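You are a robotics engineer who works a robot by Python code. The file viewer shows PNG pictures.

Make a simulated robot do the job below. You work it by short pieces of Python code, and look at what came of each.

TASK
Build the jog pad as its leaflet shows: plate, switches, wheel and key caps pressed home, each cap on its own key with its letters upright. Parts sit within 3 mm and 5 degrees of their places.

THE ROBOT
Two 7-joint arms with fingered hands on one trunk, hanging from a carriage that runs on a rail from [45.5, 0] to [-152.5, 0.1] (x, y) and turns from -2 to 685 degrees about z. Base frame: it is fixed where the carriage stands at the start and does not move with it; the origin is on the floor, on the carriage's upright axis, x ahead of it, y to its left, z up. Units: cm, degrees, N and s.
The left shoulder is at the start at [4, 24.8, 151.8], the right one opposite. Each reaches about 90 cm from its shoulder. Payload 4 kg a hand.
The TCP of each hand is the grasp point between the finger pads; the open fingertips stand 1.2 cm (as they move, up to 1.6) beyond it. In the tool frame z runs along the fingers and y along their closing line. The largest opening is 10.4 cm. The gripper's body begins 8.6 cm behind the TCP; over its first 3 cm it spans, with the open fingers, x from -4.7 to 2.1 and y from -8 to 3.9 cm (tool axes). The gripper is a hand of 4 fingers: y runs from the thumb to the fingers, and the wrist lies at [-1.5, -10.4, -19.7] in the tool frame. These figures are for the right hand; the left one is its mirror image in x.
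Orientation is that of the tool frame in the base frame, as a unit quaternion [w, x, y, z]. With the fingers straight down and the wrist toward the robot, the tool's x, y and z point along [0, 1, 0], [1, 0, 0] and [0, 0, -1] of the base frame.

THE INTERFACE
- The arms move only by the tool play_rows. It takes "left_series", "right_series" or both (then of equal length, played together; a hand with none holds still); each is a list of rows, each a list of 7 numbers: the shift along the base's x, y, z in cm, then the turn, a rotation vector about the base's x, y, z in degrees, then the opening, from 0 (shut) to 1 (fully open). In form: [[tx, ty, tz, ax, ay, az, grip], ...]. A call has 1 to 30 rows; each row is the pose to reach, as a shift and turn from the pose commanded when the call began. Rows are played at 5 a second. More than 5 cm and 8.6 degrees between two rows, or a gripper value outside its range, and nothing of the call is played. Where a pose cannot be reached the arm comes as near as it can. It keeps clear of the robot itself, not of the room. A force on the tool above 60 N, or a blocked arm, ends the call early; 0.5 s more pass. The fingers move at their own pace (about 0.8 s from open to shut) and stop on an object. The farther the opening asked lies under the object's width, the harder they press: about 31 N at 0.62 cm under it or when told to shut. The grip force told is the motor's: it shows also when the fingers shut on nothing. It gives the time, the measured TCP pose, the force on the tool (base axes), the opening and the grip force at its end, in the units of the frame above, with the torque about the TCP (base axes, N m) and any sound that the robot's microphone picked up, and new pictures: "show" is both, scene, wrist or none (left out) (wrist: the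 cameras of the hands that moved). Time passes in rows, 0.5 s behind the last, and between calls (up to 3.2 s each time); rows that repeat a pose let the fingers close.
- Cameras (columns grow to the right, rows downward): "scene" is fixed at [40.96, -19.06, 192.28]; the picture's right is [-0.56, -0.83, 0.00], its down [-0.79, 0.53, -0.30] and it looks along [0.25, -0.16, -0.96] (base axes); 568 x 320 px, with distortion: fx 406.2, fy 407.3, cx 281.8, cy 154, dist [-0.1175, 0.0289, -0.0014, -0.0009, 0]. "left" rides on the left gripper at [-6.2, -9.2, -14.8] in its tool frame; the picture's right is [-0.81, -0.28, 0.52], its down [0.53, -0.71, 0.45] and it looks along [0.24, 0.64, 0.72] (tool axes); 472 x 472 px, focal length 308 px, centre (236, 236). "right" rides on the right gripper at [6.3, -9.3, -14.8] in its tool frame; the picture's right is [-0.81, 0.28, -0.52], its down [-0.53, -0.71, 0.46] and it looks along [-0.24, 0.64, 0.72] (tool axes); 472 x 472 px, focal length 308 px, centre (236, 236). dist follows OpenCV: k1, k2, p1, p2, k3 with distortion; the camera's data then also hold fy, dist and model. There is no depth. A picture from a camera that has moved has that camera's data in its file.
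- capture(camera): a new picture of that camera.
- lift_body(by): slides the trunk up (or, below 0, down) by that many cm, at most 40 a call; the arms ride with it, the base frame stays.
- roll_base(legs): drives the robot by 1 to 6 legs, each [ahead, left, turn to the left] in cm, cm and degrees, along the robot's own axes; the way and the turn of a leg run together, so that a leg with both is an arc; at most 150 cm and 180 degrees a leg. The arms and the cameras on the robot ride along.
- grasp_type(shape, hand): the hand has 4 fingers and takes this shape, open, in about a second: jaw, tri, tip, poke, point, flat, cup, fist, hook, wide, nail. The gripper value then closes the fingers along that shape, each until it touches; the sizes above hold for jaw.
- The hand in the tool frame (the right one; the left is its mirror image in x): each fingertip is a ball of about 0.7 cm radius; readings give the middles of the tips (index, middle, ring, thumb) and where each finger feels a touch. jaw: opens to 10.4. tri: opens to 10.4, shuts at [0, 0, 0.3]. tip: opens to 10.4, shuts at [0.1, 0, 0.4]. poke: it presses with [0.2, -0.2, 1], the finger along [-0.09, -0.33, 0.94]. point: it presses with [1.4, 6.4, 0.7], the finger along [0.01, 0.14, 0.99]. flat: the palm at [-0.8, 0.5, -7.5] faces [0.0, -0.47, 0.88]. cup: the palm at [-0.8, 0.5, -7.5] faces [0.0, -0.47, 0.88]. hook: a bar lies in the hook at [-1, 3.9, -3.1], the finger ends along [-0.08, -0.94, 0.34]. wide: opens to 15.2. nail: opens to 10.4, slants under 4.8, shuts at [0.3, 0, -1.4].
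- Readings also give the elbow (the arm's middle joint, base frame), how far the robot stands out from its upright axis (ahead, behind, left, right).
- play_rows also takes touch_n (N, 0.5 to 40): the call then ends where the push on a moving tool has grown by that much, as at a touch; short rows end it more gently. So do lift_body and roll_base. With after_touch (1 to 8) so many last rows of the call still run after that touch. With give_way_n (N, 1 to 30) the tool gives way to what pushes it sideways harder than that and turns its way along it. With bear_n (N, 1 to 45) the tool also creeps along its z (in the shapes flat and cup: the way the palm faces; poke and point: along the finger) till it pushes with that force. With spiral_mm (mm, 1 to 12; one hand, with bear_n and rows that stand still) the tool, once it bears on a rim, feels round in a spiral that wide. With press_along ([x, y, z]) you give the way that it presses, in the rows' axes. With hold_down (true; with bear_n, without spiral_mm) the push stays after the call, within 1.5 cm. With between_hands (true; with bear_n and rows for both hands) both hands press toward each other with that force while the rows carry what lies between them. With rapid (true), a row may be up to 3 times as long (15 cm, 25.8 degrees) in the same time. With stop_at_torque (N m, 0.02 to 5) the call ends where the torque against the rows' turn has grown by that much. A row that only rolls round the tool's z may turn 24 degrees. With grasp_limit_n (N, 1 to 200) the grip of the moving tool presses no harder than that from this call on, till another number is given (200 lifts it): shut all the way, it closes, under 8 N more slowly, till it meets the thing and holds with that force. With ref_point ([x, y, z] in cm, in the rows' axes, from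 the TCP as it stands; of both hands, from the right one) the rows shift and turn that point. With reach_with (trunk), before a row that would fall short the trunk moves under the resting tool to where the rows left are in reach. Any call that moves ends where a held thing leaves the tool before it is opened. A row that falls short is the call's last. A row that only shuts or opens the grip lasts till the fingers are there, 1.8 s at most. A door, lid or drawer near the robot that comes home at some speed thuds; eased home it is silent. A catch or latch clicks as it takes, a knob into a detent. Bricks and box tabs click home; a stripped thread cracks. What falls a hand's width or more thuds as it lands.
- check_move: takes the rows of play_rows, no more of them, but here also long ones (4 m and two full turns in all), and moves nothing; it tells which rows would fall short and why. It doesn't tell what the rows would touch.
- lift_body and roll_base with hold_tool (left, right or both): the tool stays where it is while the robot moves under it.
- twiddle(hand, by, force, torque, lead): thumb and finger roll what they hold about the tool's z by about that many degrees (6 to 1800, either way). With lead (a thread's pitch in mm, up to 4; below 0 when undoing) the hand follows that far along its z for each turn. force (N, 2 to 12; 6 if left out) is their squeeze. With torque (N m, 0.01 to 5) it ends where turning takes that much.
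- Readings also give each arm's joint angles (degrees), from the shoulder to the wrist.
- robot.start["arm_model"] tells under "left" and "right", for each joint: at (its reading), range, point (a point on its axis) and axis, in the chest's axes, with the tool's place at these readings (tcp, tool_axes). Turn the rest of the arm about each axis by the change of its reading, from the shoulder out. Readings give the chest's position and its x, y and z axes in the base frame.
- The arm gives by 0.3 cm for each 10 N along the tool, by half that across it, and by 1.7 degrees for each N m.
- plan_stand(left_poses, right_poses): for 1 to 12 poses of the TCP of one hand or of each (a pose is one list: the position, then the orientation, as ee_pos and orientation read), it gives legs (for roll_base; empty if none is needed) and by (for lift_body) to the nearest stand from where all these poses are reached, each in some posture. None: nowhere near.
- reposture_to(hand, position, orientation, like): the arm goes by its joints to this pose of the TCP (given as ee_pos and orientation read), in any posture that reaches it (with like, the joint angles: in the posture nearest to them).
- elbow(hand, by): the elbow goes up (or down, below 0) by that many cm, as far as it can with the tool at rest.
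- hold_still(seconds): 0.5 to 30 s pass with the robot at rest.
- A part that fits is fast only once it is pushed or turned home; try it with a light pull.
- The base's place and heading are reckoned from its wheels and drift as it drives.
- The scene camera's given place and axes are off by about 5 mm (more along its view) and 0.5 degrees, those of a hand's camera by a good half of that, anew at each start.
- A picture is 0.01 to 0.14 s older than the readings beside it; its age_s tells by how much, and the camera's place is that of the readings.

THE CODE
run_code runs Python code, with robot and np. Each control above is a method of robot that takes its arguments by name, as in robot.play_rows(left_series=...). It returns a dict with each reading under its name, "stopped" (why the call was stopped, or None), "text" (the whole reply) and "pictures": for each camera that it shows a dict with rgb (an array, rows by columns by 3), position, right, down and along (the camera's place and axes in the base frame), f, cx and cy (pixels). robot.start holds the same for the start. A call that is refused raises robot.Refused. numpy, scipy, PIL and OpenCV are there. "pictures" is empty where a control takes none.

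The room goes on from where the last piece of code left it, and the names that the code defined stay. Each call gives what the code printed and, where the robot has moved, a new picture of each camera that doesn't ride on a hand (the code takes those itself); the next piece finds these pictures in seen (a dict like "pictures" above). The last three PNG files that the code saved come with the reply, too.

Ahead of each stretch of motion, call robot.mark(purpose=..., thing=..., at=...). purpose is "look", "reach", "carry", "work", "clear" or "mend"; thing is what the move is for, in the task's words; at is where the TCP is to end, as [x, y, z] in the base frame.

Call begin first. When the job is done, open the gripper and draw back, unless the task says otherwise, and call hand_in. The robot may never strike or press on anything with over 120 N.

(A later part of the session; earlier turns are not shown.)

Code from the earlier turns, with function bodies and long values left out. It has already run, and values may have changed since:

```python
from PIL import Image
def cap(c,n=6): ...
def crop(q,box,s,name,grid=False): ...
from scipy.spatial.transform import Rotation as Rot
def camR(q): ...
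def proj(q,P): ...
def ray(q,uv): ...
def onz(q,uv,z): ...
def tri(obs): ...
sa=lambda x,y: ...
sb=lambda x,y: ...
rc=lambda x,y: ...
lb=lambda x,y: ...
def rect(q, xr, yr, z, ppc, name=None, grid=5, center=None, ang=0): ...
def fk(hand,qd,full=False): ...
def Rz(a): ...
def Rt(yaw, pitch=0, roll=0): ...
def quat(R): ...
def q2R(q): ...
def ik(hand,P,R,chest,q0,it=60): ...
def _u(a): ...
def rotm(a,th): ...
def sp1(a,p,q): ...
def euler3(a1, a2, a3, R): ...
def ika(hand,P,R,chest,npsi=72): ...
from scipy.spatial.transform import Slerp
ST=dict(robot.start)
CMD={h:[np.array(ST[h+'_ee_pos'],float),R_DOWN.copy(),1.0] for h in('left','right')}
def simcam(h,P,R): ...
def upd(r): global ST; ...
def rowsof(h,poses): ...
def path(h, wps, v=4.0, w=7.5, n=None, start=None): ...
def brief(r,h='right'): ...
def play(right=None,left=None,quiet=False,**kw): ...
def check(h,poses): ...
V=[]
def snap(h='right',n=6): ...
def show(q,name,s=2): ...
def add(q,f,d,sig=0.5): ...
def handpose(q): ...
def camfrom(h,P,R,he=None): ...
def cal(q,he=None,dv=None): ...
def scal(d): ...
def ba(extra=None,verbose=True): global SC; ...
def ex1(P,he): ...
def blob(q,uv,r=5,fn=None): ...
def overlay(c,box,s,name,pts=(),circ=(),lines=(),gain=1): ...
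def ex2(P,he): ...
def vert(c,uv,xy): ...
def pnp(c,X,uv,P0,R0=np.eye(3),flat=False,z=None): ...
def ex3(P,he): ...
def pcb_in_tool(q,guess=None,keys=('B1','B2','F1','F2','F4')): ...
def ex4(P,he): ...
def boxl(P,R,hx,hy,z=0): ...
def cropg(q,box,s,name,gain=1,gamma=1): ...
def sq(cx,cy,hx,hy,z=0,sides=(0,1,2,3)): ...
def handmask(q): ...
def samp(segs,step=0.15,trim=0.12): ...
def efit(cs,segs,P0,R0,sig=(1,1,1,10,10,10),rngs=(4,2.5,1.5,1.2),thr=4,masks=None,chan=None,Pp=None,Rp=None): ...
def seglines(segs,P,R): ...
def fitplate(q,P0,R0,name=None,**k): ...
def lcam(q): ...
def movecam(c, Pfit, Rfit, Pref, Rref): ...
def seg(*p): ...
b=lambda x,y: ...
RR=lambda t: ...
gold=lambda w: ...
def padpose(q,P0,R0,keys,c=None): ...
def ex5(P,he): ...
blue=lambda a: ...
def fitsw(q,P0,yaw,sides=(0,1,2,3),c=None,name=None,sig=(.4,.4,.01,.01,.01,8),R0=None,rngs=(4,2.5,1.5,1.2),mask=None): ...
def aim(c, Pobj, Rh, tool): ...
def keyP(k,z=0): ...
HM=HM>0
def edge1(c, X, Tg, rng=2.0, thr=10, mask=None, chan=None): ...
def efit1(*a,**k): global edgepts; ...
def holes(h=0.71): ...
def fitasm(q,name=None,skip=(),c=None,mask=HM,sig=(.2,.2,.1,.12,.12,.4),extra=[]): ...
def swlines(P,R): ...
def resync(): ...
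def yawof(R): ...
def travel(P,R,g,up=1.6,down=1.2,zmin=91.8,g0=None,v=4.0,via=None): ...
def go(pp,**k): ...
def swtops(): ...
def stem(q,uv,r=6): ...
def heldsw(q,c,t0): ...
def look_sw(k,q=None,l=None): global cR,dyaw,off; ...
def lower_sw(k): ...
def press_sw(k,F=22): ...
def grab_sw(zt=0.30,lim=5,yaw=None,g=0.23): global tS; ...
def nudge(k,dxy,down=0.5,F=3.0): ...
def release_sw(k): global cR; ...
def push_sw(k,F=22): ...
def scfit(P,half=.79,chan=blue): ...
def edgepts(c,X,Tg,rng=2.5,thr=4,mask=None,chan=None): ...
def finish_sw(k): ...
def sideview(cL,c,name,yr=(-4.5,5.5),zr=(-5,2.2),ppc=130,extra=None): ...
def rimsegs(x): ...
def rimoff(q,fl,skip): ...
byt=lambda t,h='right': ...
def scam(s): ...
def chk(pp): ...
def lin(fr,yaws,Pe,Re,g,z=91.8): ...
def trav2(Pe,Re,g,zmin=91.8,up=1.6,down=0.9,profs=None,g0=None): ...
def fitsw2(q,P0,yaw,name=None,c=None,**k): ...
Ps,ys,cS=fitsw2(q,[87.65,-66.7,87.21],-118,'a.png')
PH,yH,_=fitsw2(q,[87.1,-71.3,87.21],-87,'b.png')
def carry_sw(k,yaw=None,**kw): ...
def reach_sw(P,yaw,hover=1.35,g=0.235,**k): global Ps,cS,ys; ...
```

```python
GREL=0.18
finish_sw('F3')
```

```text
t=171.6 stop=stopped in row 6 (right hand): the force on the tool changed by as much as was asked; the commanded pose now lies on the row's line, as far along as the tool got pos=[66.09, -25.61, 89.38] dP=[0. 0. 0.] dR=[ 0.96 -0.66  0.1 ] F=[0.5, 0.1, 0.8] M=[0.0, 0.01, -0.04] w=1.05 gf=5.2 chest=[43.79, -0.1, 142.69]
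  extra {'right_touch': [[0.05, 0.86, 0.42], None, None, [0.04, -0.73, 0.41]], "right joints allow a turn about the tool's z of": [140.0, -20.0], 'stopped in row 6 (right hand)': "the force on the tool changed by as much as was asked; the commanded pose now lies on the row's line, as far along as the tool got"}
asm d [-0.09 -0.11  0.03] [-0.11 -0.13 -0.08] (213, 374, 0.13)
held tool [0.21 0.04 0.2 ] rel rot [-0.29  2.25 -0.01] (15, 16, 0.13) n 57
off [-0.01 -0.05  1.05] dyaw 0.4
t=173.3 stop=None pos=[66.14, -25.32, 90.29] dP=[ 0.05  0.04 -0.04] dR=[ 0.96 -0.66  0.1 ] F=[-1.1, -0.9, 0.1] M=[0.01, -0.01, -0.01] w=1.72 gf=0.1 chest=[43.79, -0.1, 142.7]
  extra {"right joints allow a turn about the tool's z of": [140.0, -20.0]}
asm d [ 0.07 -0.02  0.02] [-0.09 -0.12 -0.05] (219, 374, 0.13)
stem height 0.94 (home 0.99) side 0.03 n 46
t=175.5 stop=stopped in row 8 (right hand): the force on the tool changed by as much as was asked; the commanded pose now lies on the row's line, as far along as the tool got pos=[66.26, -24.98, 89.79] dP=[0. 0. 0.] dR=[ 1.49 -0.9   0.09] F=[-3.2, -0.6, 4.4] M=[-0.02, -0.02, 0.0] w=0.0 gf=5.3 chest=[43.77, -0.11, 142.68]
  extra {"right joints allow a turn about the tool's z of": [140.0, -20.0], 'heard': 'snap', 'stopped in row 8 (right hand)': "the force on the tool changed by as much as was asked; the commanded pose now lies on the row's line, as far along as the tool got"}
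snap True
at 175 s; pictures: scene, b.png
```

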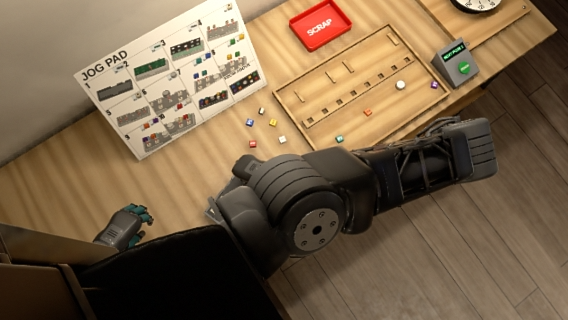

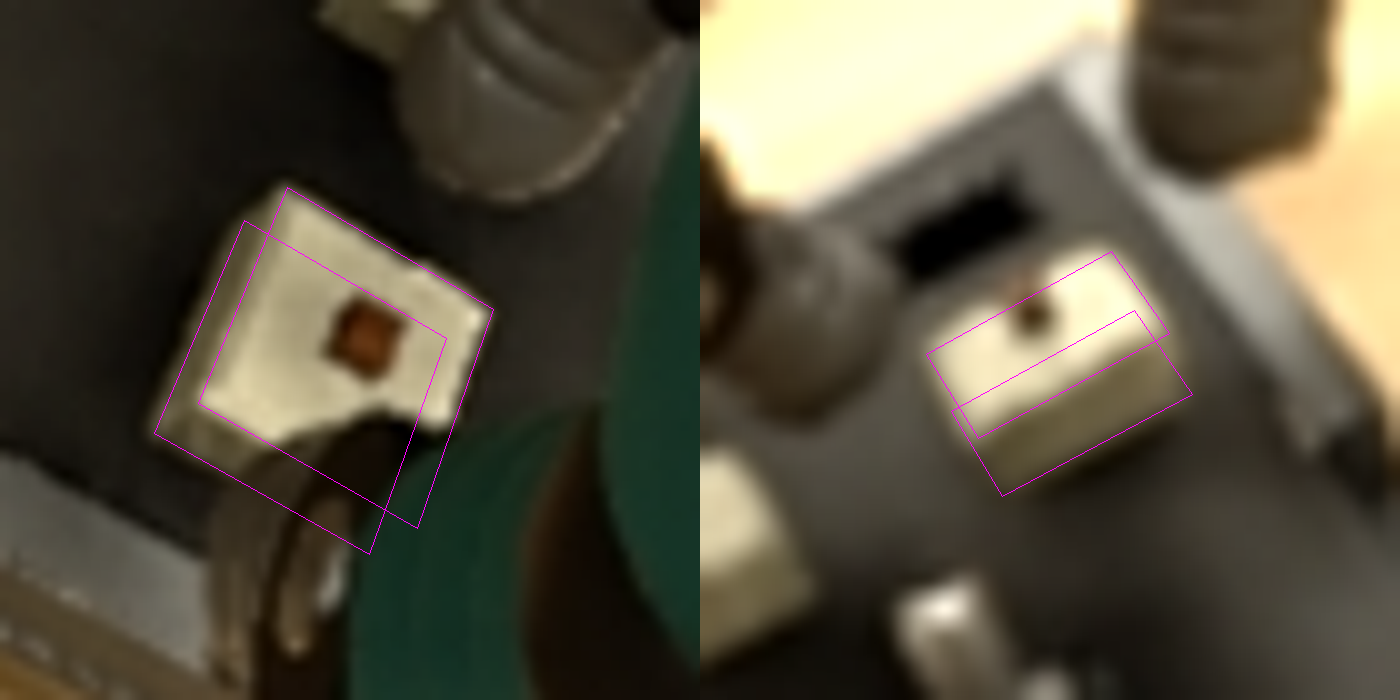

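```python
PS=np.array([81.9,-38.9,86.9])
ims=[];best=[]
for q in V:
    if q.get('hand')!='right': continue
    try: c=cal(q)
    except Exception as e: continue
    d=PS-c['position']; 
    if d@c['along']<3: continue
    u,v=proj(c,PS)[0]
    if 25<u<447 and 25<v<447 and not HM[int(v),int(u)]: best.append((round(np.linalg.norm(d),1),round(q['t'],1),int(u),int(v),q,c))
best.sort(key=lambda x:x[0]); print([b[:4] for b in best])
im=Image.new('RGB',(1500,1000))
for i,b in enumerate(best[:6]):
    u,v=b[2:4]; im.paste(overlay(b[5],(u-25,v-25,u+25,v+25),10,'b.png',lines=[],gain=1.1),((i%3)*500,(i//3)*500)); print(b[:4],b[5]['position'])
im.save('b.png')
```

```text
[(np.float64(28.0), 67.3, 204, 111), (np.float64(28.1), 68.6, 205, 110), (np.float64(28.1), 70.7, 213, 110), (np.float64(28.7), 65.5, 201, 118), (np.float64(29.4), 71.8, 200, 129), (np.float64(30.0), 48.4, 186, 136), (np.float64(30.0), 48.4, 187, 136), (np.float64(37.1), 98.2, 248, 65), (np.float64(38.0), 96.0, 244, 78), (np.float64(38.1), 6.8, 198, 284), (np.float64(45.7), 5.2, 172, 304), (np.float64(49.2), 130.3, 351, 123), (np.float64(49.7), 128.1, 349, 135)]
(np.float64(28.0), 67.3, 204, 111) [ 59.02 -32.77 101.86]
(np.float64(28.1), 68.6, 205, 110) [ 58.94 -32.77 101.92]
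(np.float64(28.1), 70.7, 213, 110) [ 59.2  -33.02 102.32]
(np.float64(28.7), 65.5, 201, 118) [ 58.83 -32.68 102.75]
(np.float64(29.4), 71.8, 200, 129) [ 59.21 -33.07 104.59]
(np.float64(30.0), 48.4, 186, 136) [ 58.87 -32.98 105.16]
at 175 s; pictures: b.png
```

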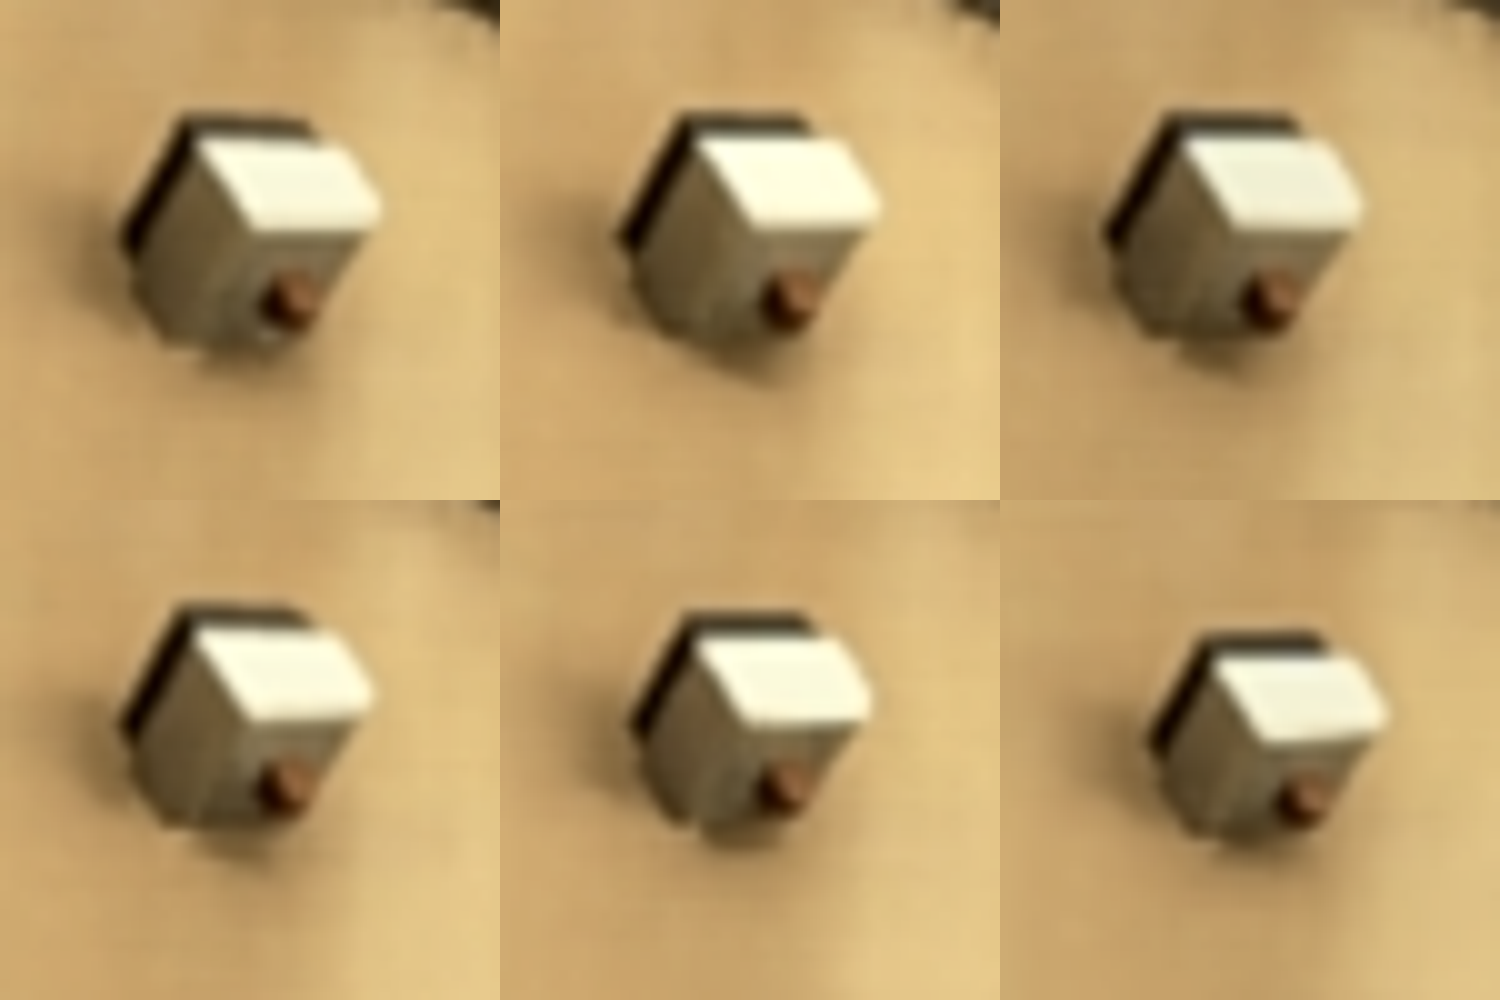

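```python
ch=np.array(ST['chest_position']) if 'chest_position' in ST else np.array([43.75,-.1,142.7])
print([k for k in ST if 'chest' in k],ch)
def mg(P,R):
    q,m,L=ika('right',P,R,ch); return (int(m.max()) if len(m) else -1), len(m)
print('pick')
for yaw in(-56,124):
    print(yaw,[(r,mg([81.9,-38.9,87.4],Rt(yaw,0,r))) for r in ((10,20,30,35,40,45) if yaw<0 else (-10,-20,-30,-40,-45))])
for P in([63,-38,87.3],[67,-36,87.3],[67.3,-28.5,89.2]):
    print('set',P)
    for yaw in(-70,-40,-20,0,20,50,80,110):
        print(' ',yaw,[(r,mg(P,Rt(yaw,0,r))) for r in (-55,-45,-35,0,35,45,55)])
```

```text
['chest position', 'chest axes'] [ 43.75  -0.1  142.7 ]
pick
-56 [(10, (34, 40)), (20, (34, 32)), (30, (36, 51)), (35, (34, 56)), (40, (31, 59)), (45, (32, 63))]
124 [(-10, (52, 88)), (-20, (57, 85)), (-30, (60, 81)), (-40, (61, 71)), (-45, (60, 64))]
set [63, -38, 87.3]
  -70 [(-55, (13, 32)), (-45, (16, 42)), (-35, (19, 58)), (0, (20, 46)), (35, (27, 57)), (45, (32, 57)), (55, (35, 74))]
  -40 [(-55, (25, 46)), (-45, (28, 63)), (-35, (26, 59)), (0, (19, 55)), (35, (32, 51)), (45, (39, 77)), (55, (46, 87))]
  -20 [(-55, (28, 62)), (-45, (28, 65)), (-35, (24, 63)), (0, (20, 51)), (35, (37, 67)), (45, (45, 93)), (55, (53, 90))]
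  0 [(-55, (29, 70)), (-45, (27, 68)), (-35, (23, 68)), (0, (23, 44)), (35, (43, 94)), (45, (51, 84)), (55, (60, 77))]
  20 [(-55, (31, 73)), (-45, (27, 70)), (-35, (23, 63)), (0, (26, 48)), (35, (48, 81)), (45, (57, 73)), (55, (59, 72))]
  50 [(-55, (35, 67)), (-45, (30, 57)), (-35, (27, 47)), (0, (24, 63)), (35, (55, 75)), (45, (57, 70)), (55, (46, 61))]
  80 [(-55, (42, 58)), (-45, (37, 51)), (-35, (34, 54)), (0, (37, 81)), (35, (53, 70)), (45, (45, 68)), (55, (35, 59))]
  110 [(-55, (52, 51)), (-45, (46, 45)), (-35, (42, 62)), (0, (40, 70)), (35, (44, 58)), (45, (36, 68)), (55, (30, 62))]
set [67, -36, 87.3]
  -70 [(-55, (14, 32)), (-45, (17, 38)), (-35, (19, 50)), (0, (22, 49)), (35, (27, 58)), (45, (32, 61)), (55, (38, 72))]
  -40 [(-55, (22, 44)), (-45, (26, 61)), (-35, (30, 60)), (0, (20, 53)), (35, (31, 58)), (45, (37, 75)), (55, (44, 82))]
  -20 [(-55, (32, 62)), (-45, (31, 64)), (-35, (26, 61)), (0, (21, 50)), (35, (36, 74)), (45, (43, 84)), (55, (51, 95))]
  0 [(-55, (32, 68)), (-45, (28, 68)), (-35, (24, 63)), (0, (23, 51)), (35, (42, 91)), (45, (50, 93)), (55, (59, 84))]
  20 [(-55, (32, 72)), (-45, (27, 68)), (-35, (23, 61)), (0, (26, 60)), (35, (48, 91)), (45, (57, 80)), (55, (62, 74))]
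  50 [(-55, (33, 64)), (-45, (29, 68)), (-35, (27, 62)), (0, (32, 73)), (35, (56, 77)), (45, (58, 70)), (55, (47, 64))]
  80 [(-55, (40, 54)), (-45, (36, 64)), (-35, (33, 71)), (0, (38, 79)), (35, (53, 72)), (45, (44, 67)), (55, (34, 63))]
  110 [(-55, (50, 51)), (-45, (45, 62)), (-35, (41, 68)), (0, (42, 66)), (35, (41, 56)), (45, (35, 66)), (55, (27, 62))]
set [67.3, -28.5, 89.2]
  -70 [(-55, (13, 24)), (-45, (15, 26)), (-35, (15, 34)), (0, (19, 55)), (35, (22, 65)), (45, (27, 61)), (55, (33, 66))]
  -40 [(-55, (17, 30)), (-45, (19, 38)), (-35, (25, 52)), (0, (16, 59)), (35, (23, 55)), (45, (28, 54)), (55, (35, 70))]
  -20 [(-55, (27, 36)), (-45, (31, 50)), (-35, (25, 64)), (0, (15, 55)), (35, (26, 57)), (45, (32, 70)), (55, (39, 70))]
  0 [(-55, (32, 52)), (-45, (27, 65)), (-35, (21, 68)), (0, (16, 51)), (35, (30, 63)), (45, (37, 76)), (55, (45, 75))]
  20 [(-55, (29, 74)), (-45, (23, 71)), (-35, (19, 67)), (0, (18, 50)), (35, (36, 78)), (45, (43, 79)), (55, (52, 75))]
  50 [(-55, (27, 65)), (-45, (23, 65)), (-35, (19, 61)), (0, (22, 54)), (35, (44, 74)), (45, (53, 71)), (55, (57, 64))]
  80 [(-55, (31, 55)), (-45, (26, 63)), (-35, (24, 64)), (0, (28, 66)), (35, (51, 60)), (45, (50, 62)), (55, (41, 60))]
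  110 [(-55, (38, 48)), (-45, (33, 64)), (-35, (30, 67)), (0, (33, 56)), (35, (42, 44)), (45, (36, 42)), (55, (30, 46))]
at 175 s; pictures: none, as the robot has not moved
```

```python
def Rlying(az): 
    z=np.array([np.cos(np.radians(az)),np.sin(np.radians(az)),0]); y=np.array([0,0,1.]); return np.c_[np.cross(y,z),y,z]
def swwire(P,R,t=.68):
    ls=[boxl(P,R,.79,.79),boxl(P,R,.79,.79,-t),boxl(P,R,.67,.67,-1.13),boxl(P,R,.17,.17,.45)]
    ls+=[np.array([P+R@[a,b,0],P+R@[a,b,-t]]) for a in(-.79,.79) for b in(-.79,.79)]
    return ls
b=best[0]; c=b[5]
def px(b,x,y): return np.array([b[2]-25+x/10,b[3]-25+y/10])
for xy in[(197,140),(345,146),(383,218),(258,230)]: print(onz(c,px(b,*xy),86.08+1.58))
```

```text
[ 81.77 -38.01  87.66]
[ 82.73 -39.33  87.66]
[ 82.03 -39.71  87.66]
[ 81.03 -38.6   87.66]
at 175 s; pictures: none, as the robot has not moved
```

```python
G=np.array([81.92,-38.88,87.03]); Rp=Rt(-54.5,1,28); Pp=G-Rp@[0.05,0,0.35]
robot.mark(purpose='reach',thing='switch',at=Pp.round(2).tolist())
pp=trav2(Pp+[0,0,1.7],Rp,0.26,down=1.0)
r=play(pp); q=snap(n=6); c=cal(q); print(ST['right_joint angles'],c['P'])
Rs=Rlying(-144.5); P0s=np.array([81.89,-38.91,86.87])+Rs[:,2]*0.25
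u,v=proj(c,P0s)[0].round().astype(int); overlay(c,(u-45,v-45,u+45,v+45),10,'a.png',lines=swwire(P0s,Rs),gain=1.2); show(q,'b.png')
l=snap('left',5); show(l,'c.png')
```

```text
profile None 13 rows
t=178.5 stop=None pos=[81.76, -38.97, 89.14] dP=[0.01 0.04 0.12] dR=[-0.28 -1.56 -0.32] F=[0.0, 0.1, -0.2] M=[0.01, 0.01, 0.0] w=2.59 gf=0.1 chest=[43.73, -0.04, 142.73]
  extra {"right joints allow a turn about the tool's z of": [0.0, -240.0]}
[-33.0, 48.4, -12.0, 111.2, 162.5, 43.6, -57.5] [ 81.79 -38.96  89.11]
at 178 s; pictures: scene, a.png, b.png, c.png
```

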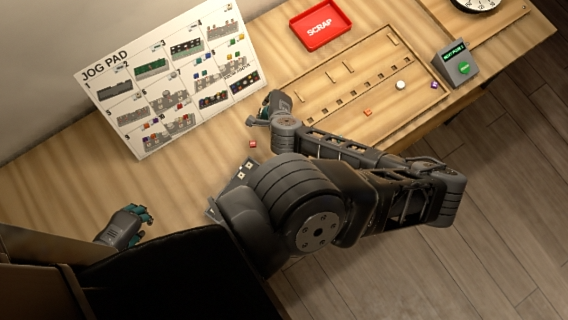

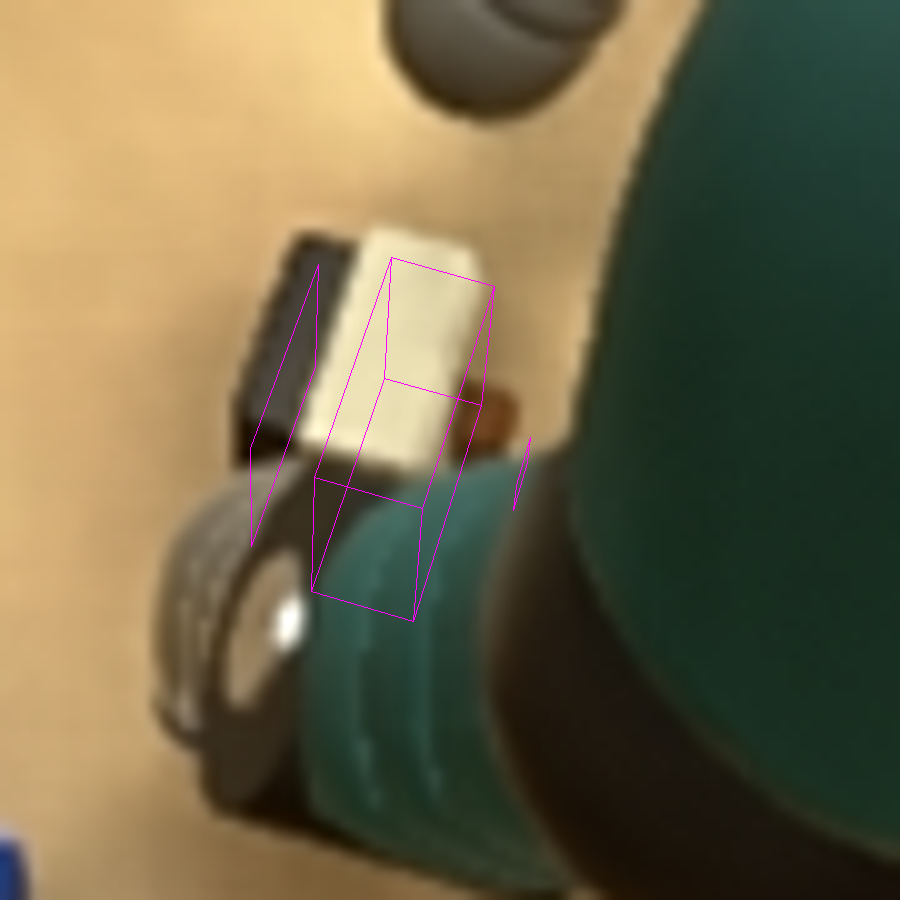

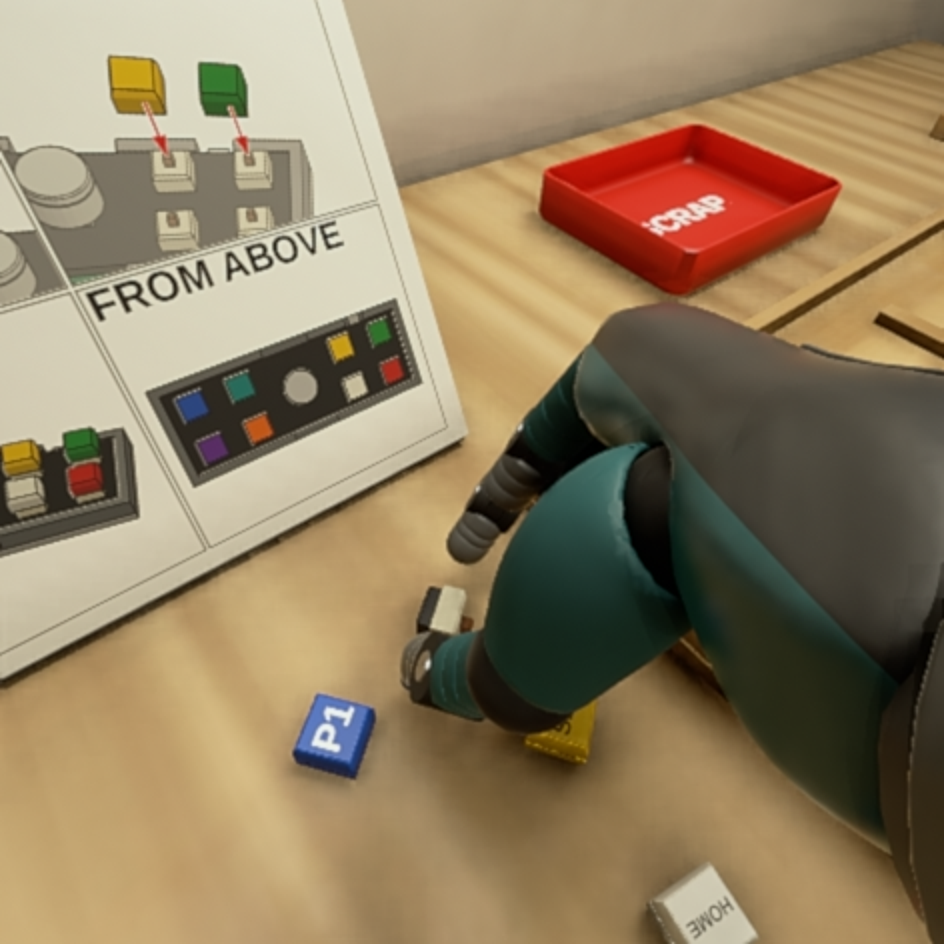

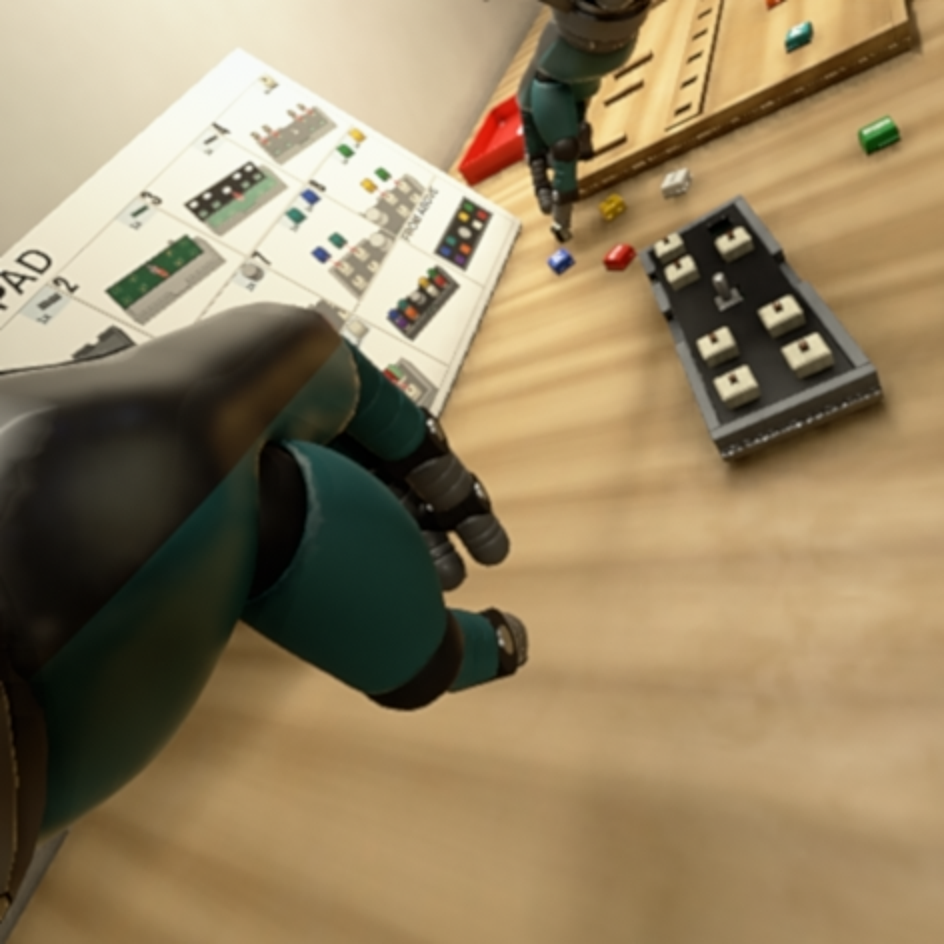

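```python
pts=np.array([onz(c,np.array([u-45+x/10,v-45+y/10]),87.66) for x,y in[(370,224),(482,250),(418,472),(298,437)]]); print(pts,pts.mean(0))
d=(pts[0]+pts[1]-pts[2]-pts[3])/2; print(np.degrees(np.arctan2(d[1],d[0])),np.linalg.norm(d),np.linalg.norm(pts[1]-pts[0]),np.linalg.norm(pts[2]-pts[3]))
d2=pts[0]-pts[3]; print(np.degrees(np.arctan2(d2[1],d2[0])))
yw=np.degrees(np.arctan2(d[1],d[0]))
print(ST['right_fingertips'])
G=np.r_[pts.mean(0)[:2],87.03]; Rp=Rt(yw,1,28); G=G-Rlying(yw-90)[:,2]*0.06
Pp=aim(c,G,Rp,[0.04,0,0.36]); print(Pp)
def rollpath(Pp,Rp,Pset,yaw,roll,g=0.0,start=None,hz=2.2,frs=(.3,.75)):
    Rq=Rt(yaw,1,roll); sl=Slerp([0,1],Rot.from_matrix([Rp,Rq])); I=lambda t:sl(t).as_matrix()
    w=[(Pp+[0,0,1.3],I(0.02),g),(Pp+(Pset-Pp)*.25+[0,0,hz+.6],I(frs[0]),g),(Pp+(Pset-Pp)*.75+[0,0,hz+.6],I(frs[1]),g),(Pset+[0,0,1.6],I(.98),g),(Pset+[0,0,.7],Rq,g)]
    return path('right',w,start=start)
for Pset,yaw,roll in [([66,-37,87.2],20,-50),([66,-37,87.2],0,-50),([66,-37,87.2],-20,-50),([66,-37,87.2],40,-50)]:
  for frs in((.3,.75),(.15,.6),(.45,.9)):
    pp=[[Pp,Rp,0.0]]+rollpath(Pp,Rp,np.array(Pset),yaw,roll,start=[Pp,Rp,0],frs=frs); print(yaw,frs,len(pp),chk(pp))
```

```text
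[[ 82.98 -39.34  87.66]
 [ 82.4  -39.8   87.66]
 [ 81.43 -38.54  87.66]
 [ 82.06 -38.09  87.66]] [ 82.22 -38.94  87.66]
-53.044017104008105 1.5685871001989227 0.7379326616811357 0.762655403326636
-53.49918348756721
[[-0.02, 1.96, 0.39], [-0.83, -0.29, -4.74], [-2.52, -0.74, -5.57], [0.03, -2.15, 0.33]]
[ 82.06 -39.08  87.24]
20 (0.3, 0.75) 17 every row is in reach
20 (0.15, 0.6) 17 every row is in reach
20 (0.45, 0.9) 17 every row is in reach
0 (0.3, 0.75) 16 every row is in reach
0 (0.15, 0.6) 16 every row is in reach
0 (0.45, 0.9) 16 every row is in reach
-20 (0.3, 0.75) 14 right hand would fall short: row 4, 5 (row 4: joint 5 at its end (1 is at the shoulder); short by 0.7 cm and 4.0 degrees; another posture of the arm reaches the last pose; with reach_with the robot looks for a place from which the rows are in reach)
-20 (0.15, 0.6) 14 every row is in reach
-20 (0.45, 0.9) 15 right hand would fall short: row 4, 5, 6, 7, 8 (row 4: joint 5 at its end (1 is at the shoulder); short by 0.6 cm and 7.0 degrees; another posture of the arm reaches the last pose; with reach_with the robot looks for a place from which the rows are in reach)
40 (0.3, 0.75) 19 every row is in reach
40 (0.15, 0.6) 19 every row is in reach
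40 (0.45, 0.9) 19 every row is in reach
at 178 s; pictures: scene
```

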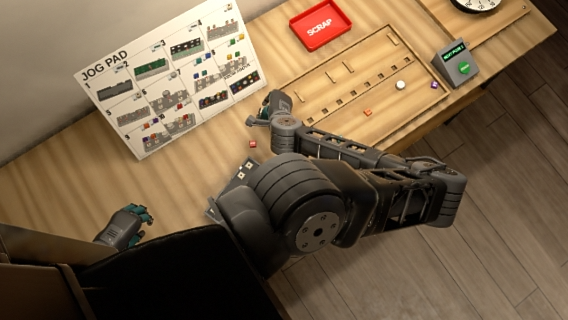

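```python
P0=CMD['right'][0]; g=0.235
r=play([[P0+(Pp-P0)*[.8,.8,.4],Rp,g],[Pp+[0,0,.5],Rp,g],[Pp+[0,0,.2],Rp,g],[Pp,Rp,g]],touch_n=4)
if not r['stopped']:
    r=play([[Pp,Rp,0.0]],grasp_limit_n=5)
q=snap(n=5); c=cal(q); print(c['P'],c['R'].T@(G-c['P']),r['right_fingertips'])
Rs=Rlying(yw-90); P0s=np.r_[pts.mean(0)[:2],86.87]+Rs[:,2]*0.375
u,v=proj(c,P0s)[0].round().astype(int); overlay(c,(u-45,v-45,u+45,v+45),10,'a.png',lines=swwire(P0s,Rs,.75),gain=1.2)
```

```text
t=179.9 stop=None pos=[82.02, -39.14, 87.36] dP=[-0.04 -0.06  0.12] dR=[-0.3  -1.59 -0.52] F=[-0.5, -0.4, 0.2] M=[0.02, -0.03, -0.01] w=2.36 gf=0.1 chest=[43.72, -0.03, 142.73]
  extra {"right joints allow a turn about the tool's z of": [0.0, -230.0]}
t=181.2 stop=None pos=[82.05, -39.14, 87.38] dP=[-0.01 -0.06  0.14] dR=[-0.3  -1.59 -0.52] F=[-0.1, 0.1, 0.9] M=[0.01, -0.03, 0.01] w=0.84 gf=4.8 chest=[43.73, -0.03, 142.73]
  extra {'left_mean force': [0.07, 0.01, 0.0], 'right_mean force': [0.21, 0.01, 0.13], 'right_touch': [[-0.06, 0.65, 0.49], None, None, [-0.03, -0.94, 0.37]], "right joints allow a turn about the tool's z of": [0.0, -230.0]}
[ 82.14 -39.08  87.33] [ 0.03 -0.07  0.36] [[0.12, 1.22, 0.42], [-0.81, -0.22, -5.18], [-2.6, -0.73, -6.0], [-0.03, -1.43, 0.3]]
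at 181 s; pictures: scene, a.png
```

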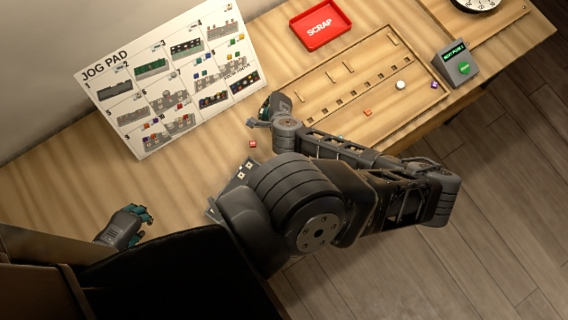

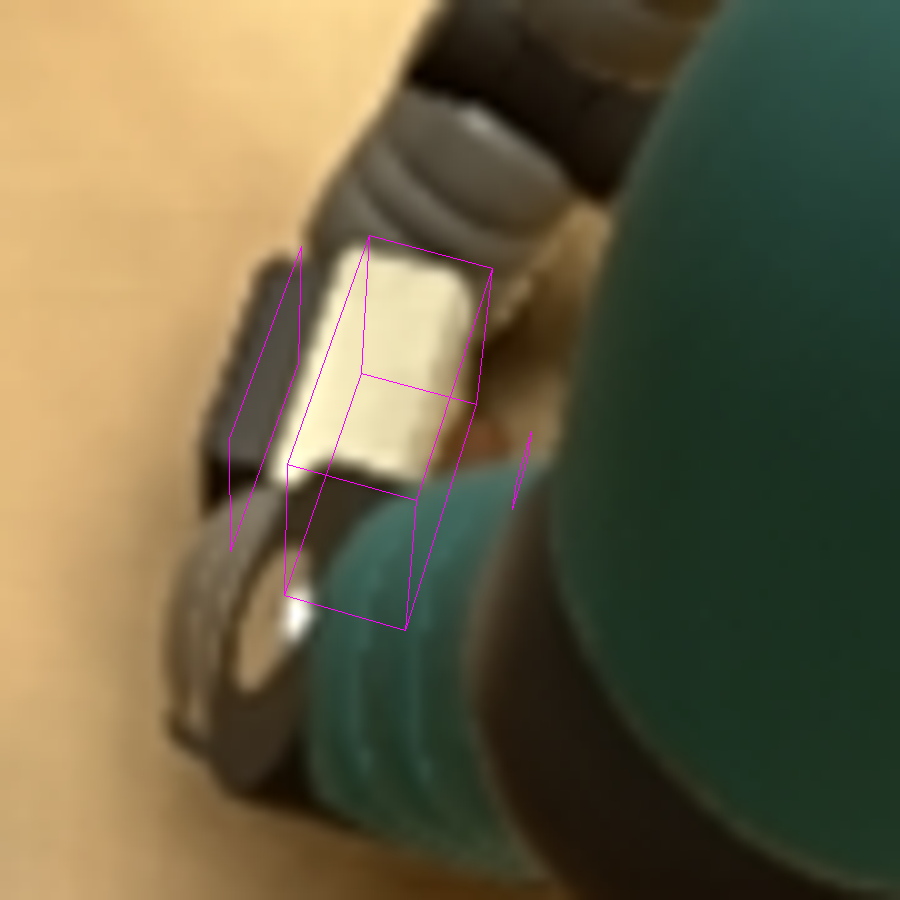

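```python
Pset=np.array([65.0,-39.0,87.2])
pp=rollpath(Pp,Rp,Pset,20,-50); print(chk(pp))
robot.mark(purpose='carry',thing='switch',at=Pset.tolist())
r=go(pp); print(ST['right_joint angles'],ST['right_elbow'])
q=snap(n=5); c2=cal(q); Rs2=c2['R']@c['R'].T@Rs; Ps2=c2['P']+c2['R']@c['R'].T@(P0s-Rs[:,2]*0.1-c['P']); print(Ps2,Rs2[:,2])
u,v=proj(c2,Ps2)[0].round().astype(int); overlay(c2,(u-45,v-45,u+45,v+45),8,'a.png',lines=swwire(Ps2,Rs2,.7),gain=1.2); show(q,'b.png')
l=snap('left',5); show(l,'c.png')
```

```text
every row is in reach
16 rows
t=184.9 stop=None pos=[64.97, -38.91, 87.97] dP=[-0.03  0.09  0.07] dR=[ 1.62 -0.16  1.22] F=[0.3, -0.5, 0.8] M=[0.01, -0.02, 0.0] w=0.83 gf=4.9 chest=[43.73, -0.03, 142.68]
  extra {'right_touch': [[0.04, 0.69, 0.33], None, None, [0.02, -0.92, 0.32]], "right joints allow a turn about the tool's z of": [210.0, -50.0]}
[-37.2, 60.1, -42.2, 116.5, 122.2, 68.2, -118.2] [38.68, -51.84, 127.1]
[ 65.18 -39.36  88.  ] [ 0.09 -0.19  0.98]
at 185 s; pictures: scene, a.png, b.png, c.png
```

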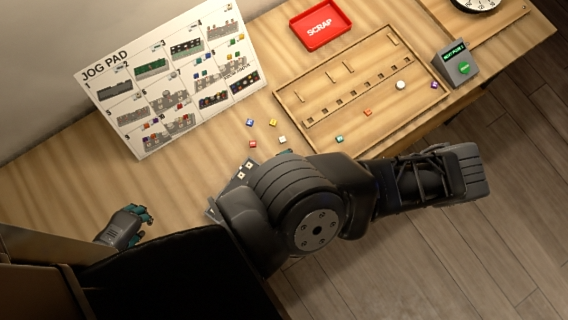

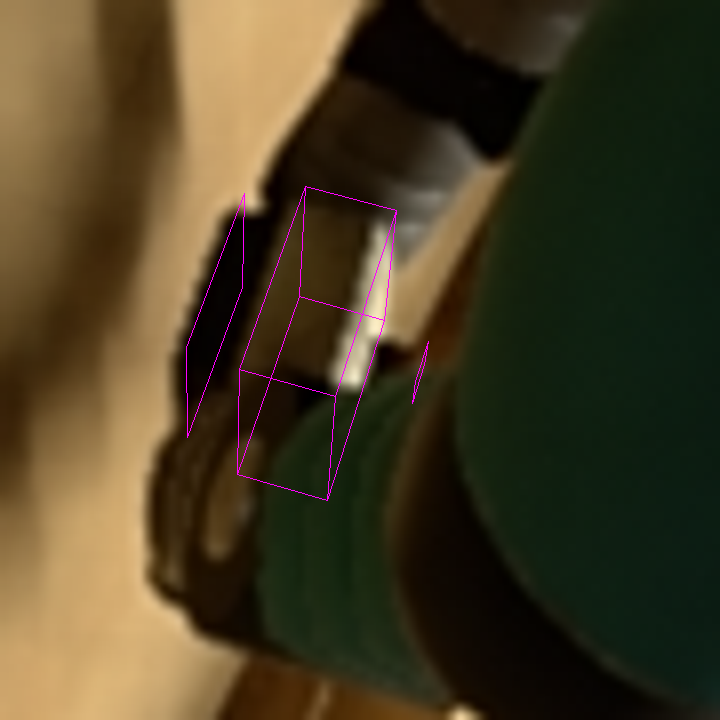

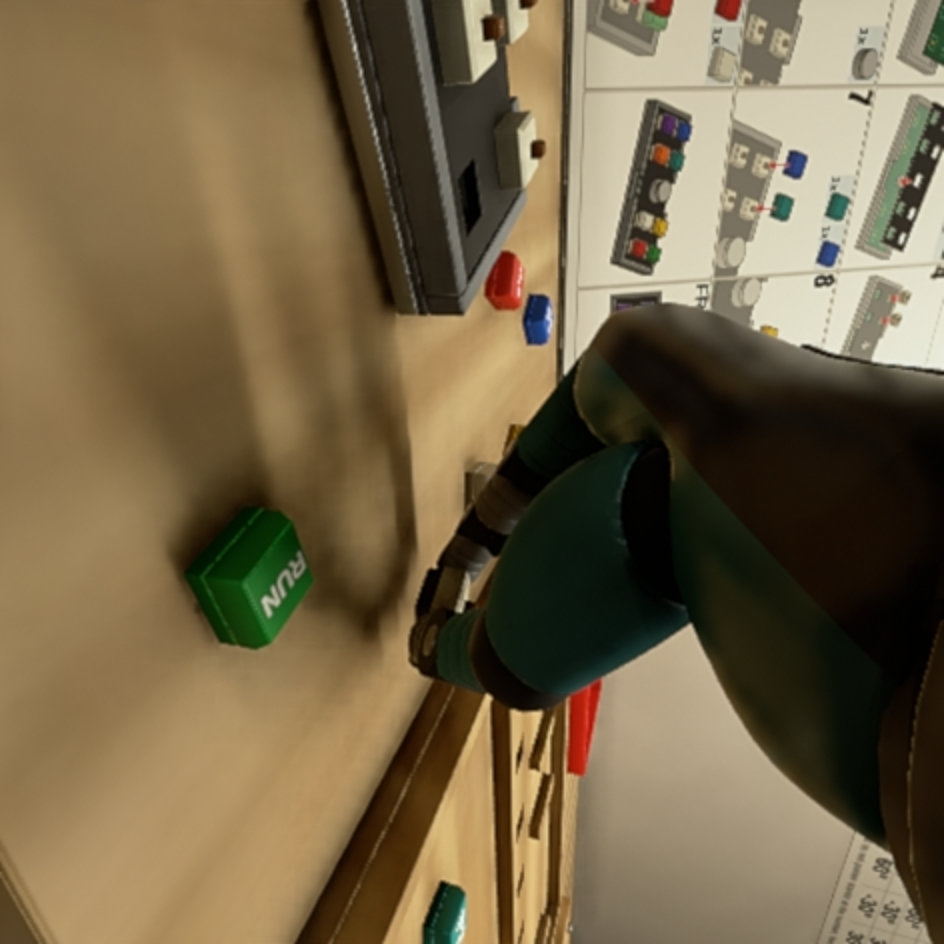

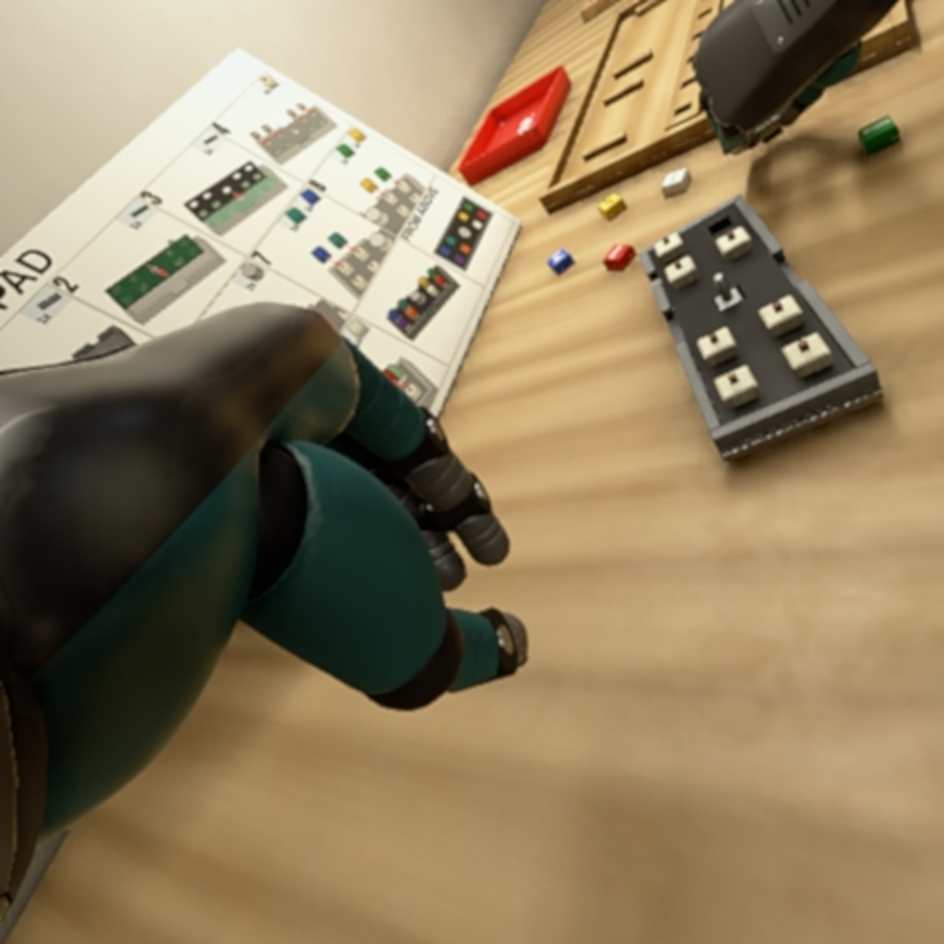

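```python
P0,Rq,_=CMD['right']; P0=P0.copy()
r=play([[P0-[0,0,z],Rq,0] for z in (0.25,0.42,0.55,0.66,0.76,0.86)],touch_n=2.0)
P1=CMD['right'][0].copy()
r=play([[P1,Rq,0.24]])
q=snap(n=4); c2=cal(q); Pst=np.r_[Ps2[:2]-[0.05,-0.1],87.21]
u,v=proj(c2,Pst)[0].round().astype(int); overlay(c2,(u-45,v-45,u+45,v+45),8,'a.png',lines=swwire(Pst,Rz(20),.7),gain=1.6)
```

```text
t=186.4 stop=None pos=[65.11, -38.97, 87.23] dP=[0.11 0.03 0.19] dR=[ 1.54 -0.17  1.04] F=[-0.7, 0.4, 1.0] M=[-0.06, 0.01, -0.01] w=0.83 gf=4.9 chest=[43.73, -0.04, 142.68]
  extra {'right_touch': [[0.12, 0.75, 0.41], None, None, [0.02, -0.91, 0.37]], "right joints allow a turn about the tool's z of": [210.0, -50.0]}
t=187.9 stop=None pos=[65.11, -39.0, 87.19] dP=[0.11 0.   0.15] dR=[ 1.54 -0.17  1.04] F=[0.3, -0.9, -0.3] M=[-0.02, 0.04, 0.0] w=2.25 gf=0.1 chest=[43.73, -0.03, 142.68]
  extra {'left_mean force': [0.17, 0.1, 0.19], 'right_mean force': [-0.21, 0.16, 0.48], "right joints allow a turn about the tool's z of": [210.0, -50.0]}
at 188 s; pictures: scene, a.png
```

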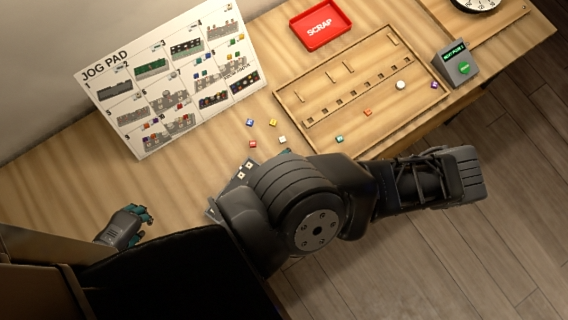

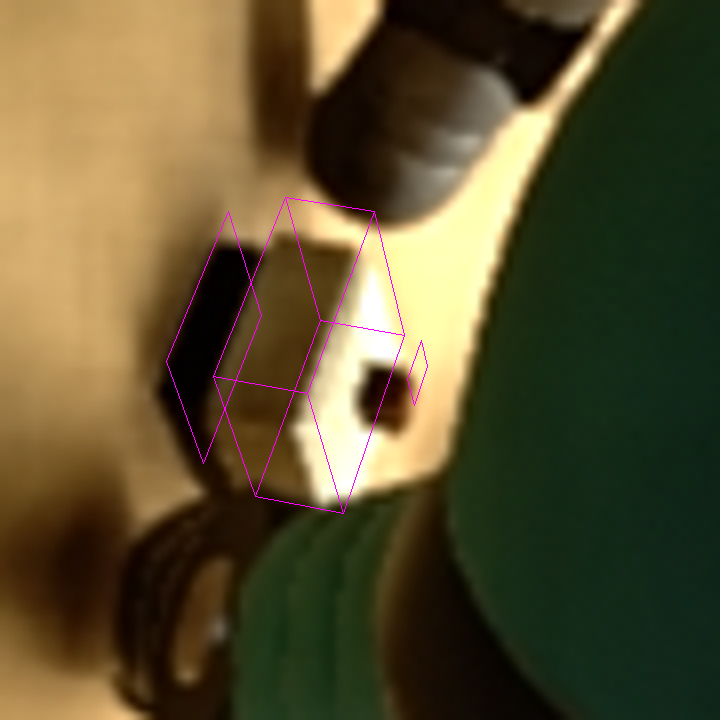

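```python
robot.mark(purpose='reach',thing='switch',at=[65.1,-39.25,87.5])
Pn=np.array([65.05,-39.25,88.2]); P1=CMD['right'][0].copy()
pp=path('right',[(P1+[0,-.05,.45],Rt(20,1,-40),0.24),(Pn,Rt(20,1,0),0.24)]); r=go(pp)
q=snap(n=4); Ps,ys,cS=fitsw2(q,[65.1,-39.3,87.21],20,name='a.png')
```

```text
8 rows
t=189.9 stop=None pos=[65.07, -39.42, 88.24] dP=[ 0.02 -0.17  0.04] dR=[ 1.07 -0.89  0.1 ] F=[-0.4, -0.2, 0.0] M=[0.0, -0.01, -0.03] w=2.25 gf=0.0 chest=[43.74, -0.04, 142.68]
  extra {"right joints allow a turn about the tool's z of": [170.0, -10.0]}
stem [ 65.08 -39.5   87.21] 51.22898147267913
sw [ 65.07 -39.52  87.21] yaw 22.4 (26, 32, 0.12) tool [-0.11 -0.05  1.04] relyaw 2.2 hand [ 65.09 -39.41  88.25]
at 190 s; pictures: scene, a.png
```

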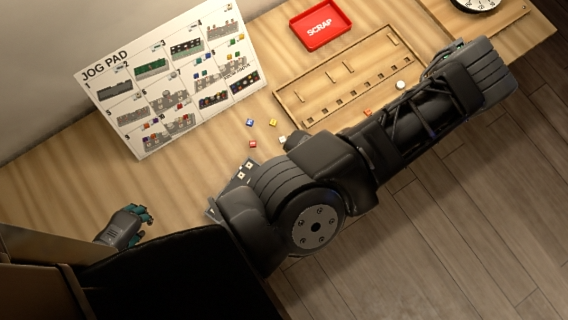

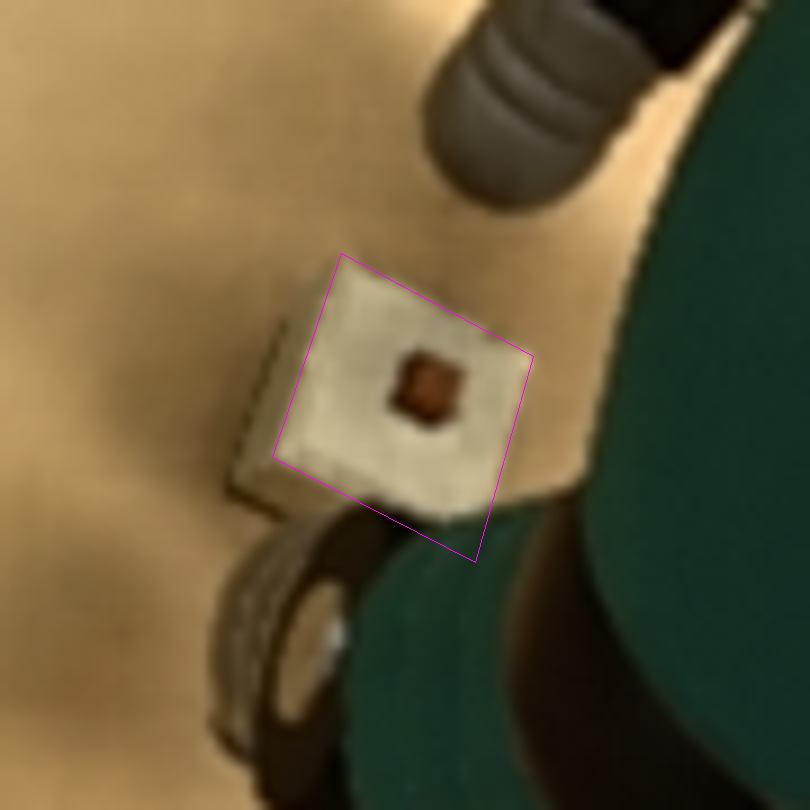

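```python
if grab_sw(zt=0.3,g=0.24):
    carry_sw('F4',up=2.0,zmin=91.0); look_sw('F4'); print(ST['right_joint angles'],ST['right_elbow'])
```

```text
t=191.9 stop=None pos=[65.06, -39.42, 87.46] dP=[ 0.   -0.04  0.  ] dR=[ 1.43 -0.8   0.3 ] F=[-0.7, 0.1, -0.3] M=[0.0, 0.02, -0.02] w=1.03 gf=5.2 chest=[43.73, -0.03, 142.68]
  extra {'right_touch': [[0.06, 0.73, 0.35], None, None, [0.04, -0.86, 0.25]], "right joints allow a turn about the tool's z of": [180.0, -10.0]}
held tool [ 0.01 -0.16  0.3 ] rel rot [-0.29  1.12  0.71] (16, 16, 0.15) n 61
ok True
profile None 6 rows
t=193.6 stop=None pos=[67.73, -28.37, 89.91] dP=[0.22 0.05 0.07] dR=[ 1.18 -0.95  0.38] F=[-0.4, 0.9, 0.4] M=[-0.03, -0.02, 0.0] w=0.61 gf=4.6 chest=[43.73, -0.03, 142.68]
  extra {'right_touch': [[0.06, 0.72, 0.51], None, None, [-0.04, -0.88, 0.38]], "right joints allow a turn about the tool's z of": [150.0, -20.0]}
asm d [ 0.05 -0.07 -0.02] [-0.14 -0.25 -0.11] (206, 378, 0.17)
held tool [ 0.05 -0.2   0.3 ] rel rot [-0.42 -0.55  2.28] (16, 16, 0.07) n 55
off [0.16 0.05 1.55] dyaw 3.3
[-34.7, 75.7, -33.6, 126.8, 158.3, 30.6, -102.6] [44.5, -55.78, 133.33]
at 194 s; pictures: scene, b.png
```

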